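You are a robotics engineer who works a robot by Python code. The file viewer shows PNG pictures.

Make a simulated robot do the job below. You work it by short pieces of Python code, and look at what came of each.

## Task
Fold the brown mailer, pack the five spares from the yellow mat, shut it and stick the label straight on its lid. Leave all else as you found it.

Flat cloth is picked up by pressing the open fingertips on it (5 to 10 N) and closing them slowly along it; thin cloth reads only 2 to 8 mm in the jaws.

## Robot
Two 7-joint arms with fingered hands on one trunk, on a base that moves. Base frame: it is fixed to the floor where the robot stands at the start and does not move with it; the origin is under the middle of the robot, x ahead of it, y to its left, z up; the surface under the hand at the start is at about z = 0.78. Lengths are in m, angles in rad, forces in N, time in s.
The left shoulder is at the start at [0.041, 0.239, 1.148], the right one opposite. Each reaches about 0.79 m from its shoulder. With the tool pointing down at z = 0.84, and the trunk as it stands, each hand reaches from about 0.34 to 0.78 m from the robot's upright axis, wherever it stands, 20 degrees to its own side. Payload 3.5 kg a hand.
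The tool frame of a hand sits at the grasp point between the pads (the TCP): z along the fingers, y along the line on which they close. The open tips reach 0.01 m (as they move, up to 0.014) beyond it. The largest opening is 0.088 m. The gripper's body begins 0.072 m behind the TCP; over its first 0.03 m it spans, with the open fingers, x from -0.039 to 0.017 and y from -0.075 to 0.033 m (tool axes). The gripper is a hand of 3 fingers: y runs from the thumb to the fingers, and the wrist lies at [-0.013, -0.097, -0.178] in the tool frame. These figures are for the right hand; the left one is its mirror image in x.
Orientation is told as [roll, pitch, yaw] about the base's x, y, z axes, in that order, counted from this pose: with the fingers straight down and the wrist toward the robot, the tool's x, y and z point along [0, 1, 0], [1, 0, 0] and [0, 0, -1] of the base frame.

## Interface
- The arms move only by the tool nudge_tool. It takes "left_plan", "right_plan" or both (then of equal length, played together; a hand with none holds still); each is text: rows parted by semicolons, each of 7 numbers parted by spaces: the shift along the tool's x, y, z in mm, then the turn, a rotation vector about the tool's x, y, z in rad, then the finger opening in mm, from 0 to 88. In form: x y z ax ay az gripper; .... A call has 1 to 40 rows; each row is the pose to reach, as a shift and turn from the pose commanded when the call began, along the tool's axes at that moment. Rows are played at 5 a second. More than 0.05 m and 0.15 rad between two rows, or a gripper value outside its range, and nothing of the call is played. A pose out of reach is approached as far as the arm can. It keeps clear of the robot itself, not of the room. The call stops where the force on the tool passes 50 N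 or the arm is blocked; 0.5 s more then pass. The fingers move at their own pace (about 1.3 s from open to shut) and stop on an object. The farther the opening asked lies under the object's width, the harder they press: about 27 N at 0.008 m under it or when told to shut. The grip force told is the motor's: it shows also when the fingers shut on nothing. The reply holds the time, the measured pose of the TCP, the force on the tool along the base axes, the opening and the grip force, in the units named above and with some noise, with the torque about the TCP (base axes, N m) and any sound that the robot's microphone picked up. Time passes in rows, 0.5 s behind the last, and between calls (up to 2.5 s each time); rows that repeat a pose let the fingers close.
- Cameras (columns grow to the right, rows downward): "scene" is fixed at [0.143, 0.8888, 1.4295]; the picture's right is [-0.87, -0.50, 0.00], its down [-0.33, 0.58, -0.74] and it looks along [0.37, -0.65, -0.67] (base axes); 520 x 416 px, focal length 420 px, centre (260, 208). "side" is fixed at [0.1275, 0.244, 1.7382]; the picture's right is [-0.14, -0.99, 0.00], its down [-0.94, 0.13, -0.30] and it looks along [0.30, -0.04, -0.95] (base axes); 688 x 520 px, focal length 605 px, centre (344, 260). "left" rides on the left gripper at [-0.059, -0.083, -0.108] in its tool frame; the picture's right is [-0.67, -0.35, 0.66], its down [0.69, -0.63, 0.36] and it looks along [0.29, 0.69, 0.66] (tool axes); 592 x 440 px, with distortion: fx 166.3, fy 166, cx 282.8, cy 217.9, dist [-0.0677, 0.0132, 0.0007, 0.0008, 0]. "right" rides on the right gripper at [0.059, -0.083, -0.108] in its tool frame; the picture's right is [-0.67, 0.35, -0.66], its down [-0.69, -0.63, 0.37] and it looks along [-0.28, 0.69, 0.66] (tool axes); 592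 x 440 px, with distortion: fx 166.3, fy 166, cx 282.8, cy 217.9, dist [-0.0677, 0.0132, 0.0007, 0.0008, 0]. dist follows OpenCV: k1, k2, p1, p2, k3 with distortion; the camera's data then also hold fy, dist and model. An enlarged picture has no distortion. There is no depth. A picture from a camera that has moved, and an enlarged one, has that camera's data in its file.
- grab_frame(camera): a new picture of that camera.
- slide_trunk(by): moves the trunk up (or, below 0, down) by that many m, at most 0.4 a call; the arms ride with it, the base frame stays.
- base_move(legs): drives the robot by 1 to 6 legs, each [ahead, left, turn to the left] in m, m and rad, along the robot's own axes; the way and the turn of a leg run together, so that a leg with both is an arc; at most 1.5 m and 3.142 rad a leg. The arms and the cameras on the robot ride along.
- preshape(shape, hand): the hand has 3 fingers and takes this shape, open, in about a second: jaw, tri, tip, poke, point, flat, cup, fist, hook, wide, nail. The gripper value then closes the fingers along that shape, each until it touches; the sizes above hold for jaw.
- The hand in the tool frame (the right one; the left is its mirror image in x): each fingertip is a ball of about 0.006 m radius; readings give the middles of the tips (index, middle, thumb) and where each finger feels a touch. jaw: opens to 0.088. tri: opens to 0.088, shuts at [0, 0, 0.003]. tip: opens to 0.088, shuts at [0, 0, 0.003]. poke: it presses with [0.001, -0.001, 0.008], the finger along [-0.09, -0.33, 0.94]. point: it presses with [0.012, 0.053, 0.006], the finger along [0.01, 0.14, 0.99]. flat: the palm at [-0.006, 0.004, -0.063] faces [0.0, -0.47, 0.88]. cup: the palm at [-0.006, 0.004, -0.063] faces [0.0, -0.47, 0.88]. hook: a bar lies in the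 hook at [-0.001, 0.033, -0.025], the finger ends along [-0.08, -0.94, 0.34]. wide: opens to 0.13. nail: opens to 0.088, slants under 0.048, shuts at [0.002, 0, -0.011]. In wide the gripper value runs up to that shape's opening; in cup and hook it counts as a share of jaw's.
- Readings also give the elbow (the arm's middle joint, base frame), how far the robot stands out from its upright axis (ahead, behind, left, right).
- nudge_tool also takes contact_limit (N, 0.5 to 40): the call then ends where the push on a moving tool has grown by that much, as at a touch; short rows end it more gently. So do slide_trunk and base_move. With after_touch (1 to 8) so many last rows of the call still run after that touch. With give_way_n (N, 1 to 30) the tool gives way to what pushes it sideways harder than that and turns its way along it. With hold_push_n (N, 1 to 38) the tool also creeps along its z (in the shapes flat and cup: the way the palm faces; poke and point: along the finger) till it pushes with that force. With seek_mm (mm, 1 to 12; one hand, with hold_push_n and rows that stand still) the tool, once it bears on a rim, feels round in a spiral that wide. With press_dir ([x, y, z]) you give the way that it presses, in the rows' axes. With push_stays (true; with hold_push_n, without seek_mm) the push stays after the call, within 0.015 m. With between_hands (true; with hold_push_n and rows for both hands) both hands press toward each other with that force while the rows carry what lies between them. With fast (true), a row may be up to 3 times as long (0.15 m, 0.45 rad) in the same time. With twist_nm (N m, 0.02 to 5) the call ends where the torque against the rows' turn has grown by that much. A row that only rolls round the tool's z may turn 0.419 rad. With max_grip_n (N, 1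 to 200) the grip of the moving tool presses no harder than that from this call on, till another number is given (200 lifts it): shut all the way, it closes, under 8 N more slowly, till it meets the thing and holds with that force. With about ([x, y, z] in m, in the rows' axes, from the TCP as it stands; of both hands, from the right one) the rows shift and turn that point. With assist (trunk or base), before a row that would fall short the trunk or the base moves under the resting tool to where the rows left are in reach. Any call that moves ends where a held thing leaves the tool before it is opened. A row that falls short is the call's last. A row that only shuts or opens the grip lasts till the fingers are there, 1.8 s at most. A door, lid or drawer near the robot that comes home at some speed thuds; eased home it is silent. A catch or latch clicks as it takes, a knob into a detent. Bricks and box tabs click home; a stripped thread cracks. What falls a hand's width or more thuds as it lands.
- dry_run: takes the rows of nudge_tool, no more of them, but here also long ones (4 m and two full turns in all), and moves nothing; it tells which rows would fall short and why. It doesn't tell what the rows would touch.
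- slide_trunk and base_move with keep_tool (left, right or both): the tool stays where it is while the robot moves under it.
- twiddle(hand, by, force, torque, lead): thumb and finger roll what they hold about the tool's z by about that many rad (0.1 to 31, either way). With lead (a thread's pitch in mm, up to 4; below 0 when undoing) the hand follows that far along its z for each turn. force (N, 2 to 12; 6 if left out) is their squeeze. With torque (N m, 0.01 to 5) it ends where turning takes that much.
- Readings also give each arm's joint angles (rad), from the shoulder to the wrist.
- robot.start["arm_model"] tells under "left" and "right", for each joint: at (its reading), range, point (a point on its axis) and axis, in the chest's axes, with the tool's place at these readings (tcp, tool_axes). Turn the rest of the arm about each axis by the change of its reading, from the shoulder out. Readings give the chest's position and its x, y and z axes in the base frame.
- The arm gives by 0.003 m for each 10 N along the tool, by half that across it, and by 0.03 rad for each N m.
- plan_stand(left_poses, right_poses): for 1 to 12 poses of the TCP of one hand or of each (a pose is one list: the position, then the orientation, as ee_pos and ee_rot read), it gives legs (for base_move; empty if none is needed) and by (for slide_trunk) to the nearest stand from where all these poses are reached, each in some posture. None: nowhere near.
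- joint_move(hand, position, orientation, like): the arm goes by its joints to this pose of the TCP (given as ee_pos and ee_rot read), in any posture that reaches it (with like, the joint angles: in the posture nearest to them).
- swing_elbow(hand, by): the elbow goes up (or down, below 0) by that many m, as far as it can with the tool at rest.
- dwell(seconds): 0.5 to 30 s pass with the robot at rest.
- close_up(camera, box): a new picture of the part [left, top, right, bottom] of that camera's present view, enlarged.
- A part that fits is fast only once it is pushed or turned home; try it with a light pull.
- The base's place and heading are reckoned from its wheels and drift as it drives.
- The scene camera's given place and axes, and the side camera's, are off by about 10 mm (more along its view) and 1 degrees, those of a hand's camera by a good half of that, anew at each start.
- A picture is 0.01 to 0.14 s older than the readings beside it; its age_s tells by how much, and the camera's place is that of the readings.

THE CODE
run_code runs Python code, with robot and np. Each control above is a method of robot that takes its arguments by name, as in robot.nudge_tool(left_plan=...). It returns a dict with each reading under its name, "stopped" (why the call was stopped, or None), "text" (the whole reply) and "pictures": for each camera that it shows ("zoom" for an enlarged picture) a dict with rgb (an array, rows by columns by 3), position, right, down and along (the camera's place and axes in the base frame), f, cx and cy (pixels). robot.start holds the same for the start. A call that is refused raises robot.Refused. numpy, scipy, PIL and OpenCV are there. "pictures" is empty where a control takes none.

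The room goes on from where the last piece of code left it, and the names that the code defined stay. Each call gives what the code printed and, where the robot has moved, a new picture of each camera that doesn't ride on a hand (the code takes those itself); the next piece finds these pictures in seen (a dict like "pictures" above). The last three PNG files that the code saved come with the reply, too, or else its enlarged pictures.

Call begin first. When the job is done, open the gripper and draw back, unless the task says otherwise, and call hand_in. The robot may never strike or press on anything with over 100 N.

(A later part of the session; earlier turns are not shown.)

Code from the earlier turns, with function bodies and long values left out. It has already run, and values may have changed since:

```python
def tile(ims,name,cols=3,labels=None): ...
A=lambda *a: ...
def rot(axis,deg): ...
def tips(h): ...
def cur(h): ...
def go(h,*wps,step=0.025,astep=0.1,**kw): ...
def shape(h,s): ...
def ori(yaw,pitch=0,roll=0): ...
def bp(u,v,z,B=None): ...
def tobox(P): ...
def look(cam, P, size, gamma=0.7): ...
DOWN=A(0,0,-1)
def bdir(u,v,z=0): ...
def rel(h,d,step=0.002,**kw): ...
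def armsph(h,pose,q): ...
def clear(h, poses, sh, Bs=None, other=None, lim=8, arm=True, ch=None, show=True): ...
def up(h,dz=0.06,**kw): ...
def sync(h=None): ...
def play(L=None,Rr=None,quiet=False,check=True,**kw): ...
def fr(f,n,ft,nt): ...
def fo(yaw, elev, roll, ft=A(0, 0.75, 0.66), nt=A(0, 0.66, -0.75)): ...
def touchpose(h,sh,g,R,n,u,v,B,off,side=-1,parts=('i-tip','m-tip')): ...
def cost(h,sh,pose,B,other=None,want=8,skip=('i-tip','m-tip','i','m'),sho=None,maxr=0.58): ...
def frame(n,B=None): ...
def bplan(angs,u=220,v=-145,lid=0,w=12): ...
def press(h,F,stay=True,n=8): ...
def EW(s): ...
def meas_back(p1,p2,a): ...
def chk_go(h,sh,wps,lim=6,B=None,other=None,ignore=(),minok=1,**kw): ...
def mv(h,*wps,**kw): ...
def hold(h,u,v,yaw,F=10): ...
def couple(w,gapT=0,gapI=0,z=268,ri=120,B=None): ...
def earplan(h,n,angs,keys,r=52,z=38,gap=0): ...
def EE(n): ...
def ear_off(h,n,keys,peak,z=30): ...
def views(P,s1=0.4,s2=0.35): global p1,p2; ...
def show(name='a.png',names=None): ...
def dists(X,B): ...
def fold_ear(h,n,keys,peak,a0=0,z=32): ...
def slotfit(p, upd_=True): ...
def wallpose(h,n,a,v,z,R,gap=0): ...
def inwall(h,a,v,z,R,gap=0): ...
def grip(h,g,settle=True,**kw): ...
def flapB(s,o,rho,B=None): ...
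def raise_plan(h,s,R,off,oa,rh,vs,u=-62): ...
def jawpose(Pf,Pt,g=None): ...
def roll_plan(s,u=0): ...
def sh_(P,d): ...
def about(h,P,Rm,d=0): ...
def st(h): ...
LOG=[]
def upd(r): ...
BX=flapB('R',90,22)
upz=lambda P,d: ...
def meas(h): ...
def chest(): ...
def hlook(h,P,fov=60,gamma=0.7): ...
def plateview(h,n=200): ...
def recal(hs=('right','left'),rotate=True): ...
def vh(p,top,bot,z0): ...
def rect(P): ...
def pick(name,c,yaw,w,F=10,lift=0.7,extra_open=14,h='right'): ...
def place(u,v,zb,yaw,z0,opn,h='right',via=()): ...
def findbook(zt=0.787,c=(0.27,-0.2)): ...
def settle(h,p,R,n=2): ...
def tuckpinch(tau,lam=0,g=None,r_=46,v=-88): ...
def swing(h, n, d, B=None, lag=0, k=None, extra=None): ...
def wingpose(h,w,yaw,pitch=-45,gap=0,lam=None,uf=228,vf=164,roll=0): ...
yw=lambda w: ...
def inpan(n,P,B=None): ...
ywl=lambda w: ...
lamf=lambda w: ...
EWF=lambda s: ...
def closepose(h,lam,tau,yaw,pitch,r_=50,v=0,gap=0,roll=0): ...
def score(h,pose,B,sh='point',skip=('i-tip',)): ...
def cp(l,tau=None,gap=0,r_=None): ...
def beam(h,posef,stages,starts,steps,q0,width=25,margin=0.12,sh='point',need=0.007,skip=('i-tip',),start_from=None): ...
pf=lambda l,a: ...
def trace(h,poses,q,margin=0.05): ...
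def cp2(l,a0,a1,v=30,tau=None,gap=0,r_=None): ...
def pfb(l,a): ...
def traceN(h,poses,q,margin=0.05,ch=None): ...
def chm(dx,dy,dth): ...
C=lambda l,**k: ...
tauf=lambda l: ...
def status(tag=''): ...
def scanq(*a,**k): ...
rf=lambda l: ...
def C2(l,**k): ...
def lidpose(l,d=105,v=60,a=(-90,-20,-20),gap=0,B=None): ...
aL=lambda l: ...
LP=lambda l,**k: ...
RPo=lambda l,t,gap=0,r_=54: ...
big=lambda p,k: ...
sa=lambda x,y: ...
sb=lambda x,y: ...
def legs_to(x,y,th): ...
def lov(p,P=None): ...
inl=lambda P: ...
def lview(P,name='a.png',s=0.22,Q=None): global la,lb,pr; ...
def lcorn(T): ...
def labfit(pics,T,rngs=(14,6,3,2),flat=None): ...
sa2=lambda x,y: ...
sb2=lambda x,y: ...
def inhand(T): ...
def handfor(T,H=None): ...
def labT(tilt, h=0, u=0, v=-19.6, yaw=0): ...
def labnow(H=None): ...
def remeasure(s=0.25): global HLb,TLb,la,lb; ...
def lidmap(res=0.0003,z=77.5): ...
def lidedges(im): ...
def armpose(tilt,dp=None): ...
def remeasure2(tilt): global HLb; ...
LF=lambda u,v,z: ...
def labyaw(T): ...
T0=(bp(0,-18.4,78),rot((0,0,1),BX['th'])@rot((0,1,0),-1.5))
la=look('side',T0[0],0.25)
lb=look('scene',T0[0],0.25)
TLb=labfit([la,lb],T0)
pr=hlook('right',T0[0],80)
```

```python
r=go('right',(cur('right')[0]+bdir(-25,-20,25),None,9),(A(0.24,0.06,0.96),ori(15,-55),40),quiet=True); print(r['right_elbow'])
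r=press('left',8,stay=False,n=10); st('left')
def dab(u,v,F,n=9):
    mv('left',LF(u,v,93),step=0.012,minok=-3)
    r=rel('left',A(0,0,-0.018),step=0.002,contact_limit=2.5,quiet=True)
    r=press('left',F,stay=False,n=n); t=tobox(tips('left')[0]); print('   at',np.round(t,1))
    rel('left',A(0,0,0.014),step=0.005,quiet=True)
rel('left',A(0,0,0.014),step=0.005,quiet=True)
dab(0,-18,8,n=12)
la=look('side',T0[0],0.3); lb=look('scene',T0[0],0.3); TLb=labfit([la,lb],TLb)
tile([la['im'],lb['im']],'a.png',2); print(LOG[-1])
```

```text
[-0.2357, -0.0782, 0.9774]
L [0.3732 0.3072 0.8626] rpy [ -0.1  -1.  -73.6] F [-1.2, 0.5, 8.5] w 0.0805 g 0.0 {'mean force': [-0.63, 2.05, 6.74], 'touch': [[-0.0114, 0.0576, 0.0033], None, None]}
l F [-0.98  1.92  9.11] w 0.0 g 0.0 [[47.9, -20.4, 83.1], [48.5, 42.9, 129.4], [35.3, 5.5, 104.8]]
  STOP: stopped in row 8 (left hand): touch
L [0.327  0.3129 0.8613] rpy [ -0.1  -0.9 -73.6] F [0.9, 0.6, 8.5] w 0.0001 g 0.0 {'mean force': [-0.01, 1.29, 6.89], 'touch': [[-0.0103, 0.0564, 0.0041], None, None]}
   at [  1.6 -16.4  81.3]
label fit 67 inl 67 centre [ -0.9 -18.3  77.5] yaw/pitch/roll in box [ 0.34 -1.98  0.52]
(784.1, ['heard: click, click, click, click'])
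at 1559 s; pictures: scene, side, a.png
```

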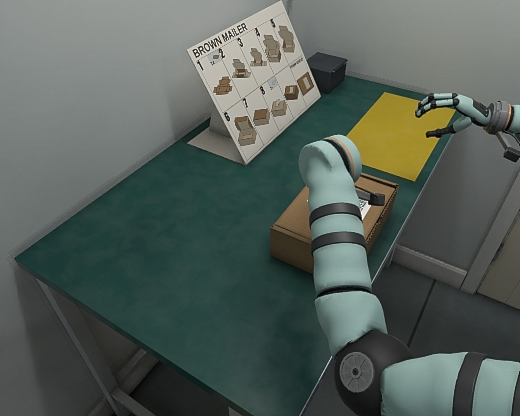

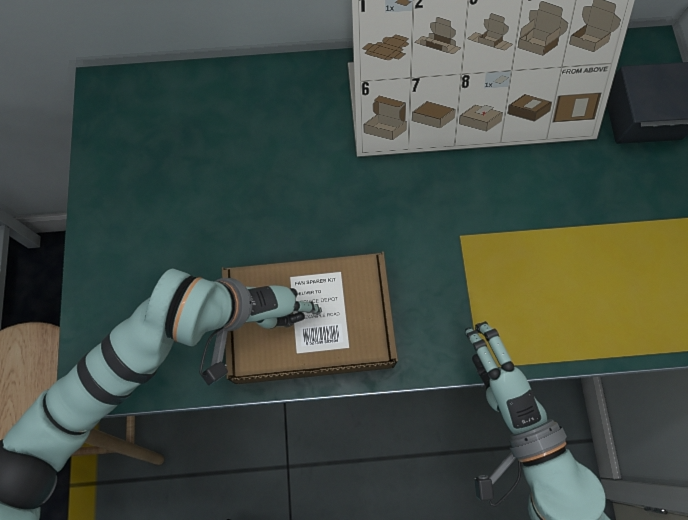

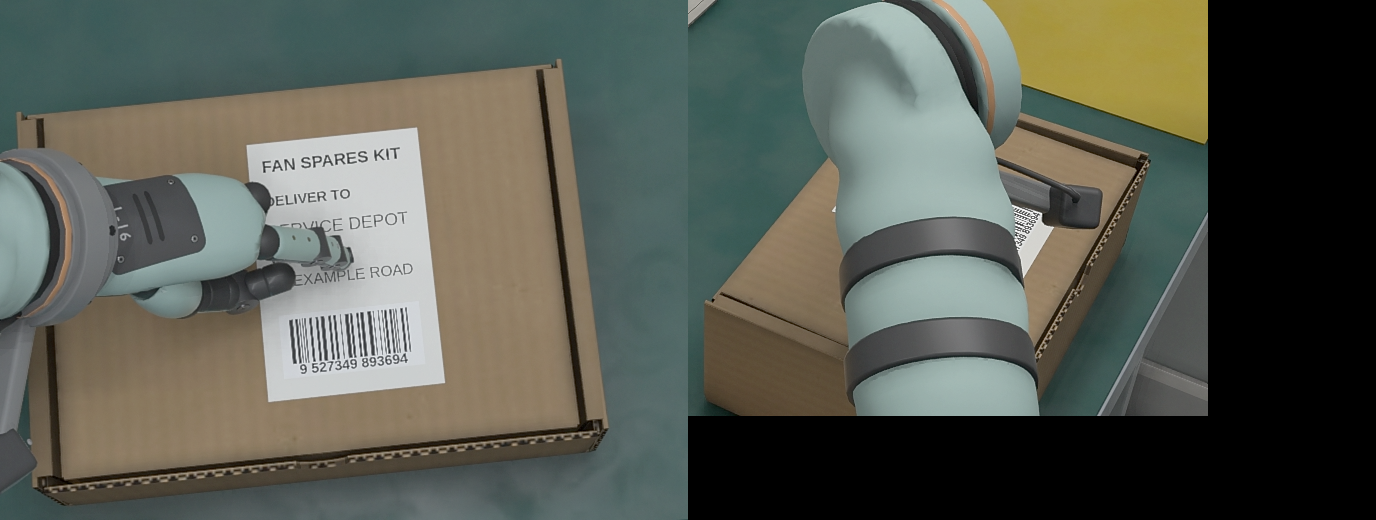

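```python
for u_,v_ in ((-44,-18),(-45,-45),(-45,9),(44,9),(44,-45)):
    dab(u_,v_,7)
mv('left',LF(0,-18,95),minok=-3)
la=look('side',T0[0],0.3); lb=look('scene',T0[0],0.3); TLb=labfit([la,lb],TLb)
tile([la['im'],lb['im']],'a.png',2); print(LOG[-1])
```

```text
STOP: stopped in row 9 (left hand): touch
L [0.2847 0.3112 0.8592] rpy [ -0.1  -0.9 -73.3] F [-0.5, 0.4, 8.2] w 0.0804 g 0.3 {'mean force': [-0.69, 1.18, 5.28], 'touch': [[-0.01, 0.0577, 0.0024], None, None]}
   at [-40.3 -20.5  79.8]
  STOP: stopped in row 8 (left hand): touch
L [0.2799 0.2867 0.8614] rpy [ -0.2  -0.6 -73.7] F [-0.2, 0.1, 6.0] w 0.0002 g 0.0 {'mean force': [-0.38, 1.37, 6.12], 'touch': [[-0.0102, 0.0575, 0.0026], None, None]}
   at [-44.9 -45.2  81.3]
  STOP: stopped in row 8 (left hand): touch
L [0.2814 0.3404 0.8603] rpy [ -0.1  -0.9 -73.3] F [0.5, 0.2, 7.4] w 0.0 g 0.1 {'mean force': [-0.38, 0.87, 5.68], 'touch': [[-0.0091, 0.057, 0.0042], None, None]}
   at [-44.    9.1  79.3]
  STOP: stopped in row 8 (left hand): touch
L [0.3697 0.3379 0.8633] rpy [ -0.2  -0.7 -73.7] F [0.4, 0.7, 6.3] w 0.0 g 0.1 {'mean force': [0.03, 1.41, 6.13], 'touch': [[-0.0108, 0.0551, 0.0041], None, None]}
   at [43.6 10.6 83.1]
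  STOP: stopped in row 8 (left hand): touch
L [0.3695 0.2825 0.863 ] rpy [ -0.2  -1.1 -73.3] F [-0.2, 1.3, 6.1] w 0.0 g 0.0 {'mean force': [0.27, 0.78, 5.66], 'touch': [[-0.0113, 0.056, 0.004], None, None]}
   at [ 43.7 -45.1  82.8]
label fit 71 inl 62 centre [ -0.1 -18.4  73.6] yaw/pitch/roll in box [ 0.45 -3.33  1.5 ]
(784.1, ['heard: click, click, click, click'])
at 1593 s; pictures: scene, side, a.png
```

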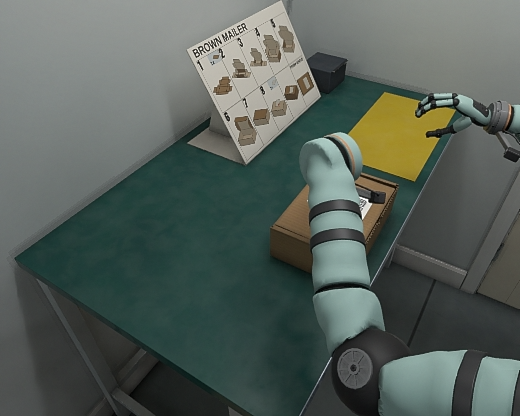

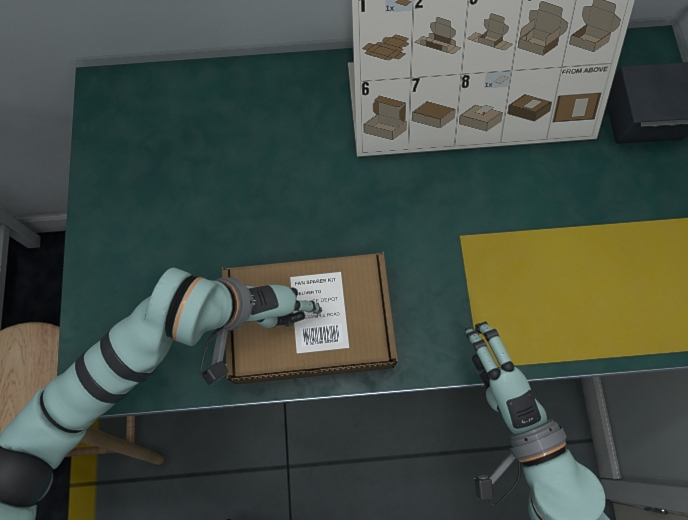

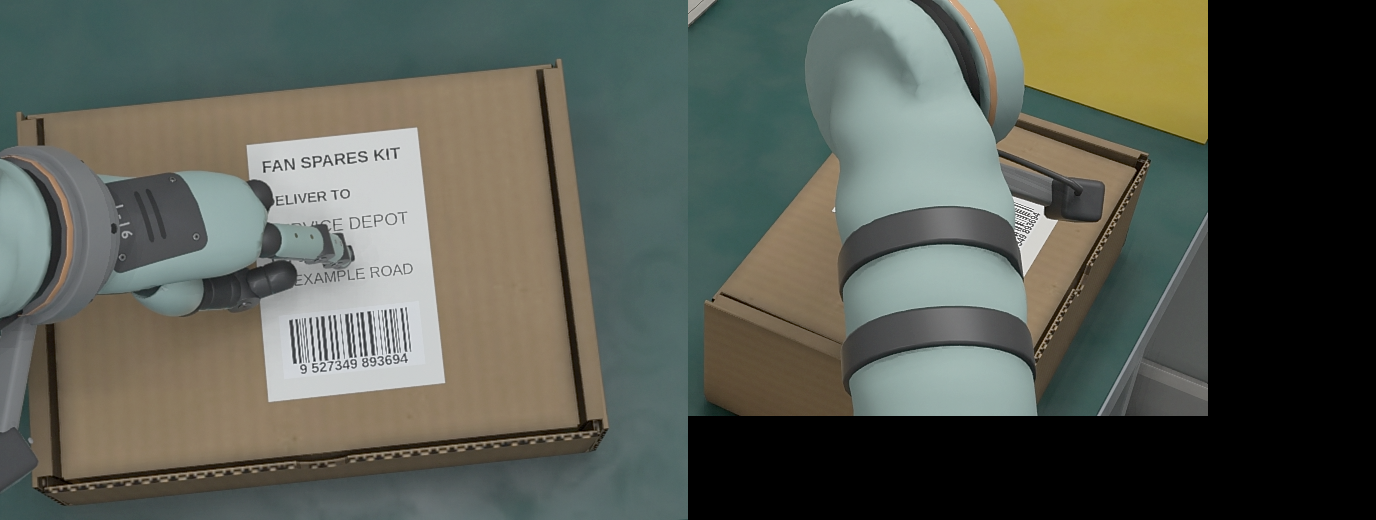

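```python
ref=look('side',T0[0],0.3)
r=rel('left',A(0,0,-0.018),step=0.002,contact_limit=2.5,quiet=True)
r=press('left',4,stay=False,n=5)
r=rel('left',bdir(16,0,0),step=0.002,hold_push_n=4,pd=DOWN); print(tobox(tips('left')[0]))
rel('left',A(0,0,0.02),step=0.005,quiet=True)
mv('left',LF(10,120,150),(A(0.30,0.56,0.97),ori(-50,-25),0))
la=look('side',T0[0],0.3); lb=look('scene',T0[0],0.3); TLb=labfit([la,lb],T0)
im,_=lidmap(); E_=lidedges(im)
tile([ref['im'],la['im'],lb['im'],(255*(im/255.)**0.7).astype(np.uint8)],'a.png',2)
```

```text
STOP: stopped in row 8 (left hand): touch
L [0.3261 0.3114 0.8629] rpy [ -0.1  -0.2 -73.9] F [-0.5, 0.7, 3.2] w 0.0001 g 0.0 {'mean force': [0.01, 0.14, 2.71], 'touch': [[-0.0121, 0.0554, 0.0043], None, None]}
L [0.3404 0.31   0.863 ] rpy [ -0.1  -0.3 -74. ] F [-0.9, 0.7, 5.3] w 0.0001 g 0.1 {'touch': [[-0.011, 0.0558, 0.0035], None, None]}
[ 14.4828 -18.9227  82.343 ]
label fit 128 inl 128 centre [ -1.  -18.3  78. ] yaw/pitch/roll in box [ 0.32 -1.81 -0.04]
left edge v 110.31 yaw 0.32
right edge v -110.41 yaw -0.12
back edge u 81.11 yaw 0.0
front edge u -81.14 yaw 0.01
at 1603 s; pictures: scene, side, a.png
```

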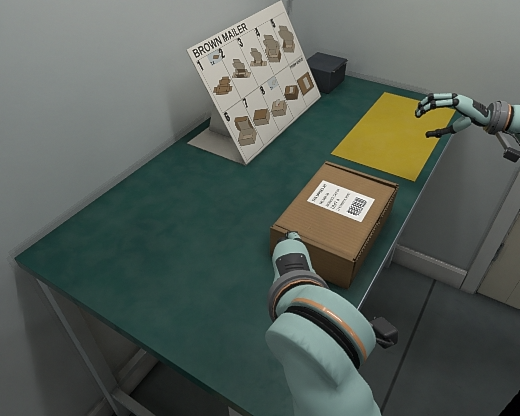

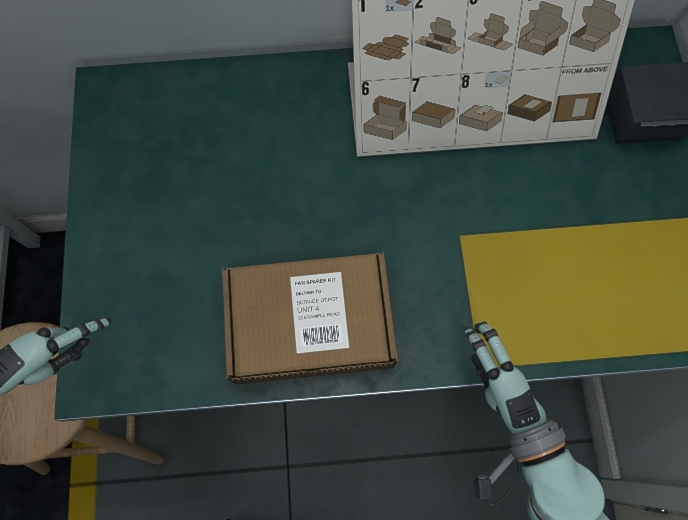

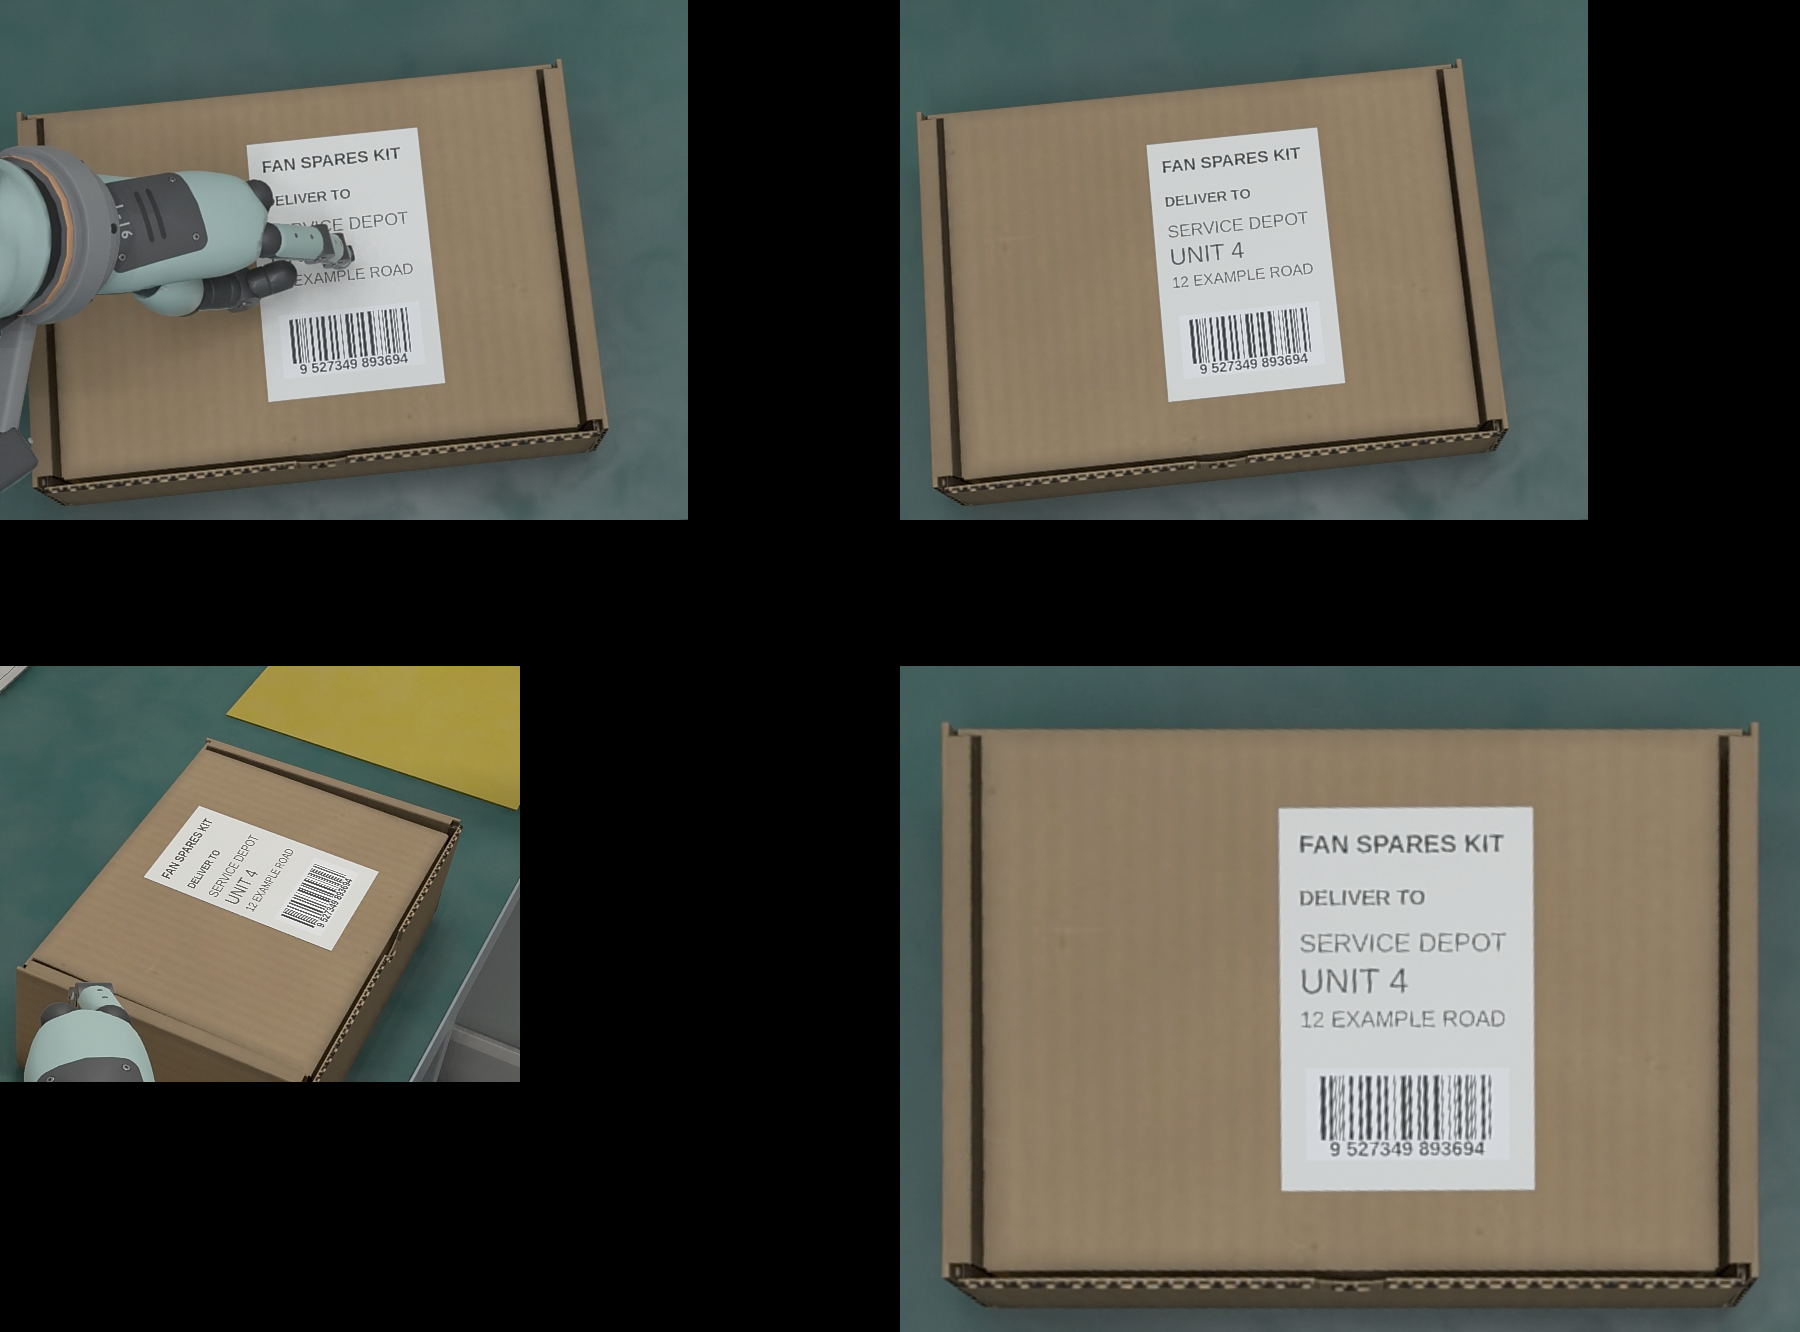

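```python
mv('left',(A(0.22,0.62,1.0),ori(-35,-30),0))
shape('left','jaw'); sync()
r=go('right',(A(0.19,0.0,0.99),ori(10,-50),88),quiet=True)
r=upd(robot.dwell(seconds=8)); print(r['left_gripper_width'],r['right_gripper_width'],LOG[-1])
la=look('side',T0[0],0.3); lb=look('scene',T0[0],0.3); TLb=labfit([la,lb],T0)
now={c:robot.grab_frame(camera=c)['pictures'][c]['rgb'] for c in ('side','scene')}
s0=robot.start['pictures']
tile([s0['side']['rgb'],now['side'],s0['scene']['rgb'],now['scene'],la['im'],lb['im']],'a.png',2)
```

```text
Traceback (most recent call last):
  File "code42", line 12, in mv
    kw.setdefault('quiet',True); kw.setdefault('other','auto'); return chk_go(h,S['last'][h+'_shape'],wps,**kw)
                                                                       ~~~~~~^^^^^^^^^^^^^^^^^^^^^^^^^^^^^^^^^^
  File "code42", line 10, in chk_go
    return go(h,*wps,**kw)
  File "code6", line 65, in go
    return play(**{'L' if h=='left' else 'Rr':P},**kw)
  File "code33", line 14, in play
    if 'short' in t: raise Abort(str(len(idx))+' rows; '+' | '.join(l for l in t.split('\n') if 'fingertips' not in l))
                     ^^^^^^^^^^^^^^^^^^^^^^^^^^^^^^^^^^^^^^^^^^^^^^^^^^^^^^^^^^^^^^^^^^^^^^^^^^^^^^^^^^^^^^^^^^^^^^^^^^
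Abort: 5 rows; left hand would fall short: row 5 (row 5: joint 4, 7 at its end (1 is at the shoulder); short by 0.011 m and 0.035 rad; another posture of the arm reaches the last pose; with assist the robot looks for a place from which the rows are in reach)
at 1603 s; pictures: scene, side
```

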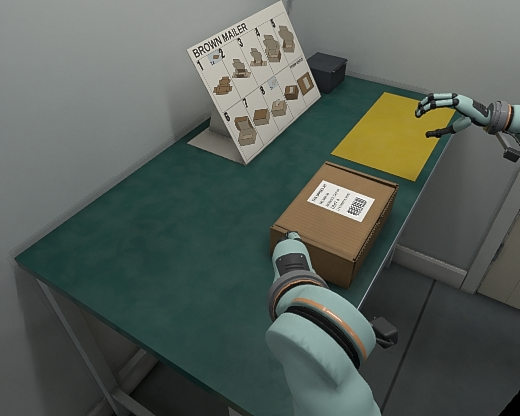

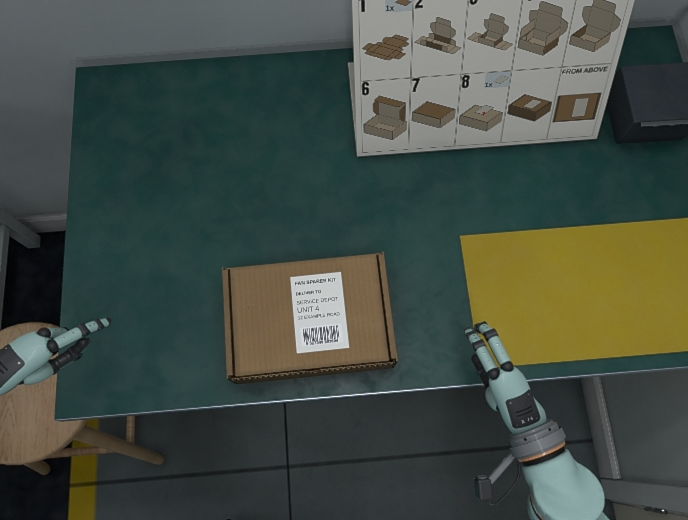

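```python
mv('left',(A(0.31,0.65,1.0),ori(-30,-35),0))
shape('left','jaw'); sync()
r=go('right',(A(0.21,0.0,0.99),ori(10,-50),88),quiet=True)
r=upd(robot.dwell(seconds=8)); print(r['left_gripper_width'],r['right_gripper_width'],LOG[-1])
la=look('side',T0[0],0.3); lb=look('scene',T0[0],0.3); TLb=labfit([la,lb],T0)
now={c:robot.grab_frame(camera=c)['pictures'][c]['rgb'] for c in ('side','scene')}
s0=robot.start['pictures']
tile([s0['side']['rgb'],now['side'],s0['scene']['rgb'],now['scene'],la['im'],lb['im']],'a.png',2)
```

```text
0.0813 0.0874 (784.1, ['heard: click, click, click, click'])
label fit 128 inl 128 centre [ -1.  -18.3  78. ] yaw/pitch/roll in box [ 0.32 -1.81 -0.03]
at 1620 s; pictures: scene, side, a.png
```

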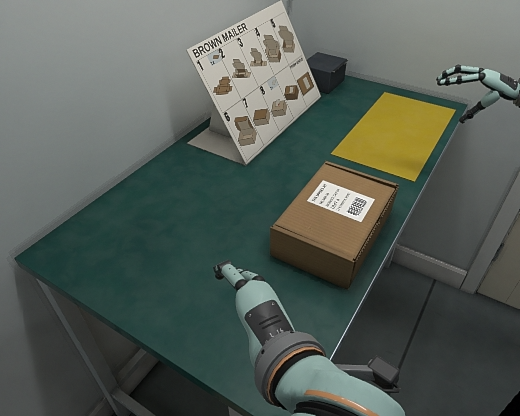

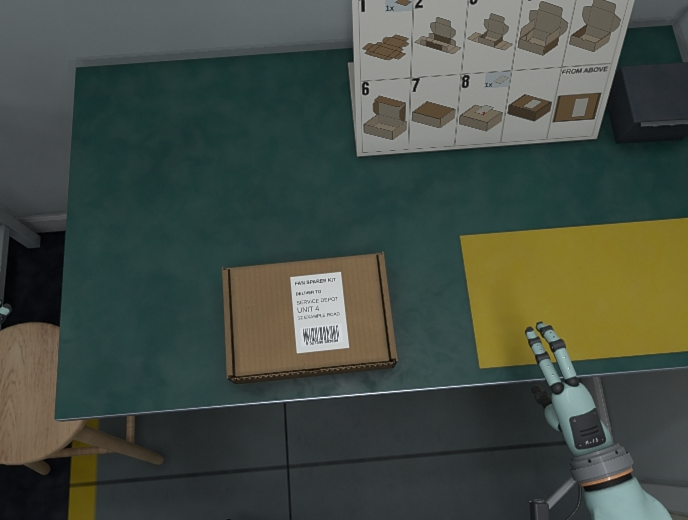

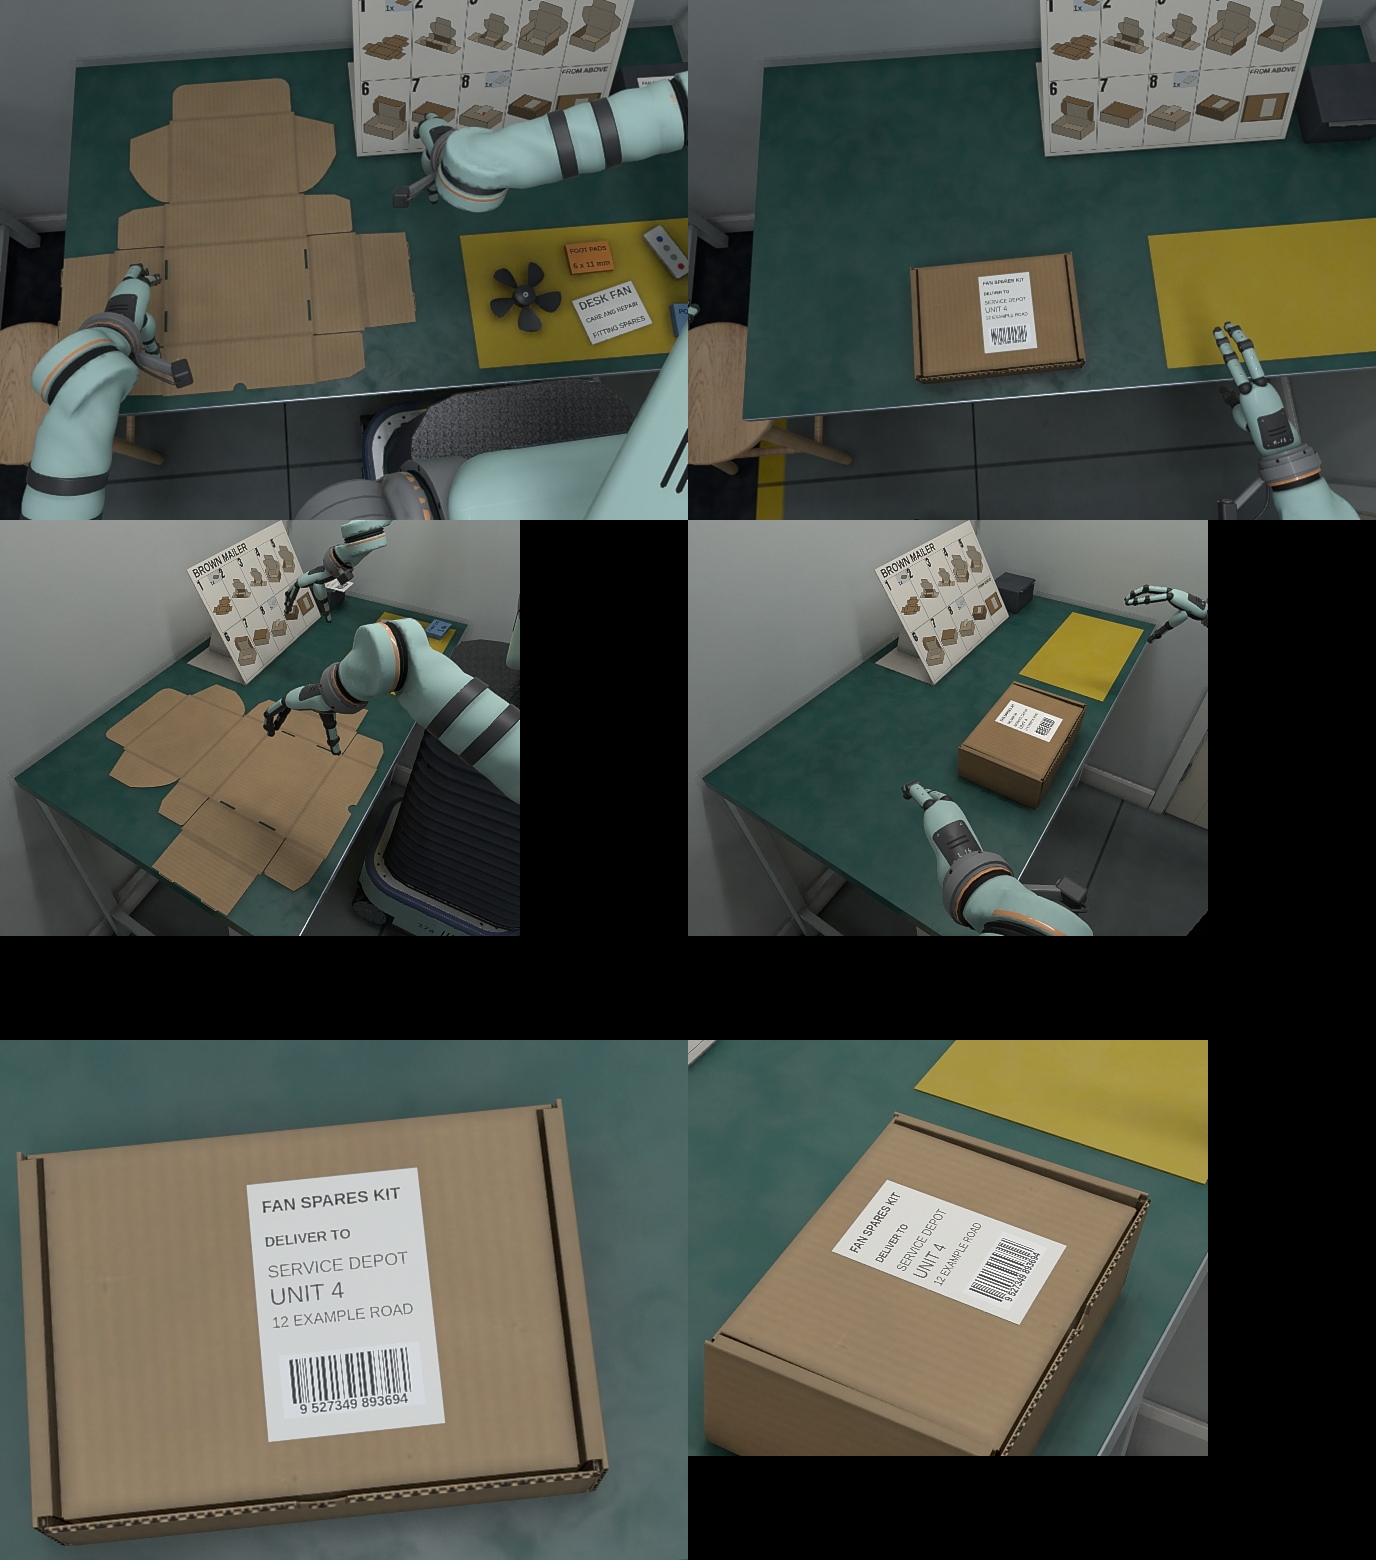

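Request:
hand_in()

```text
Handed in.
```

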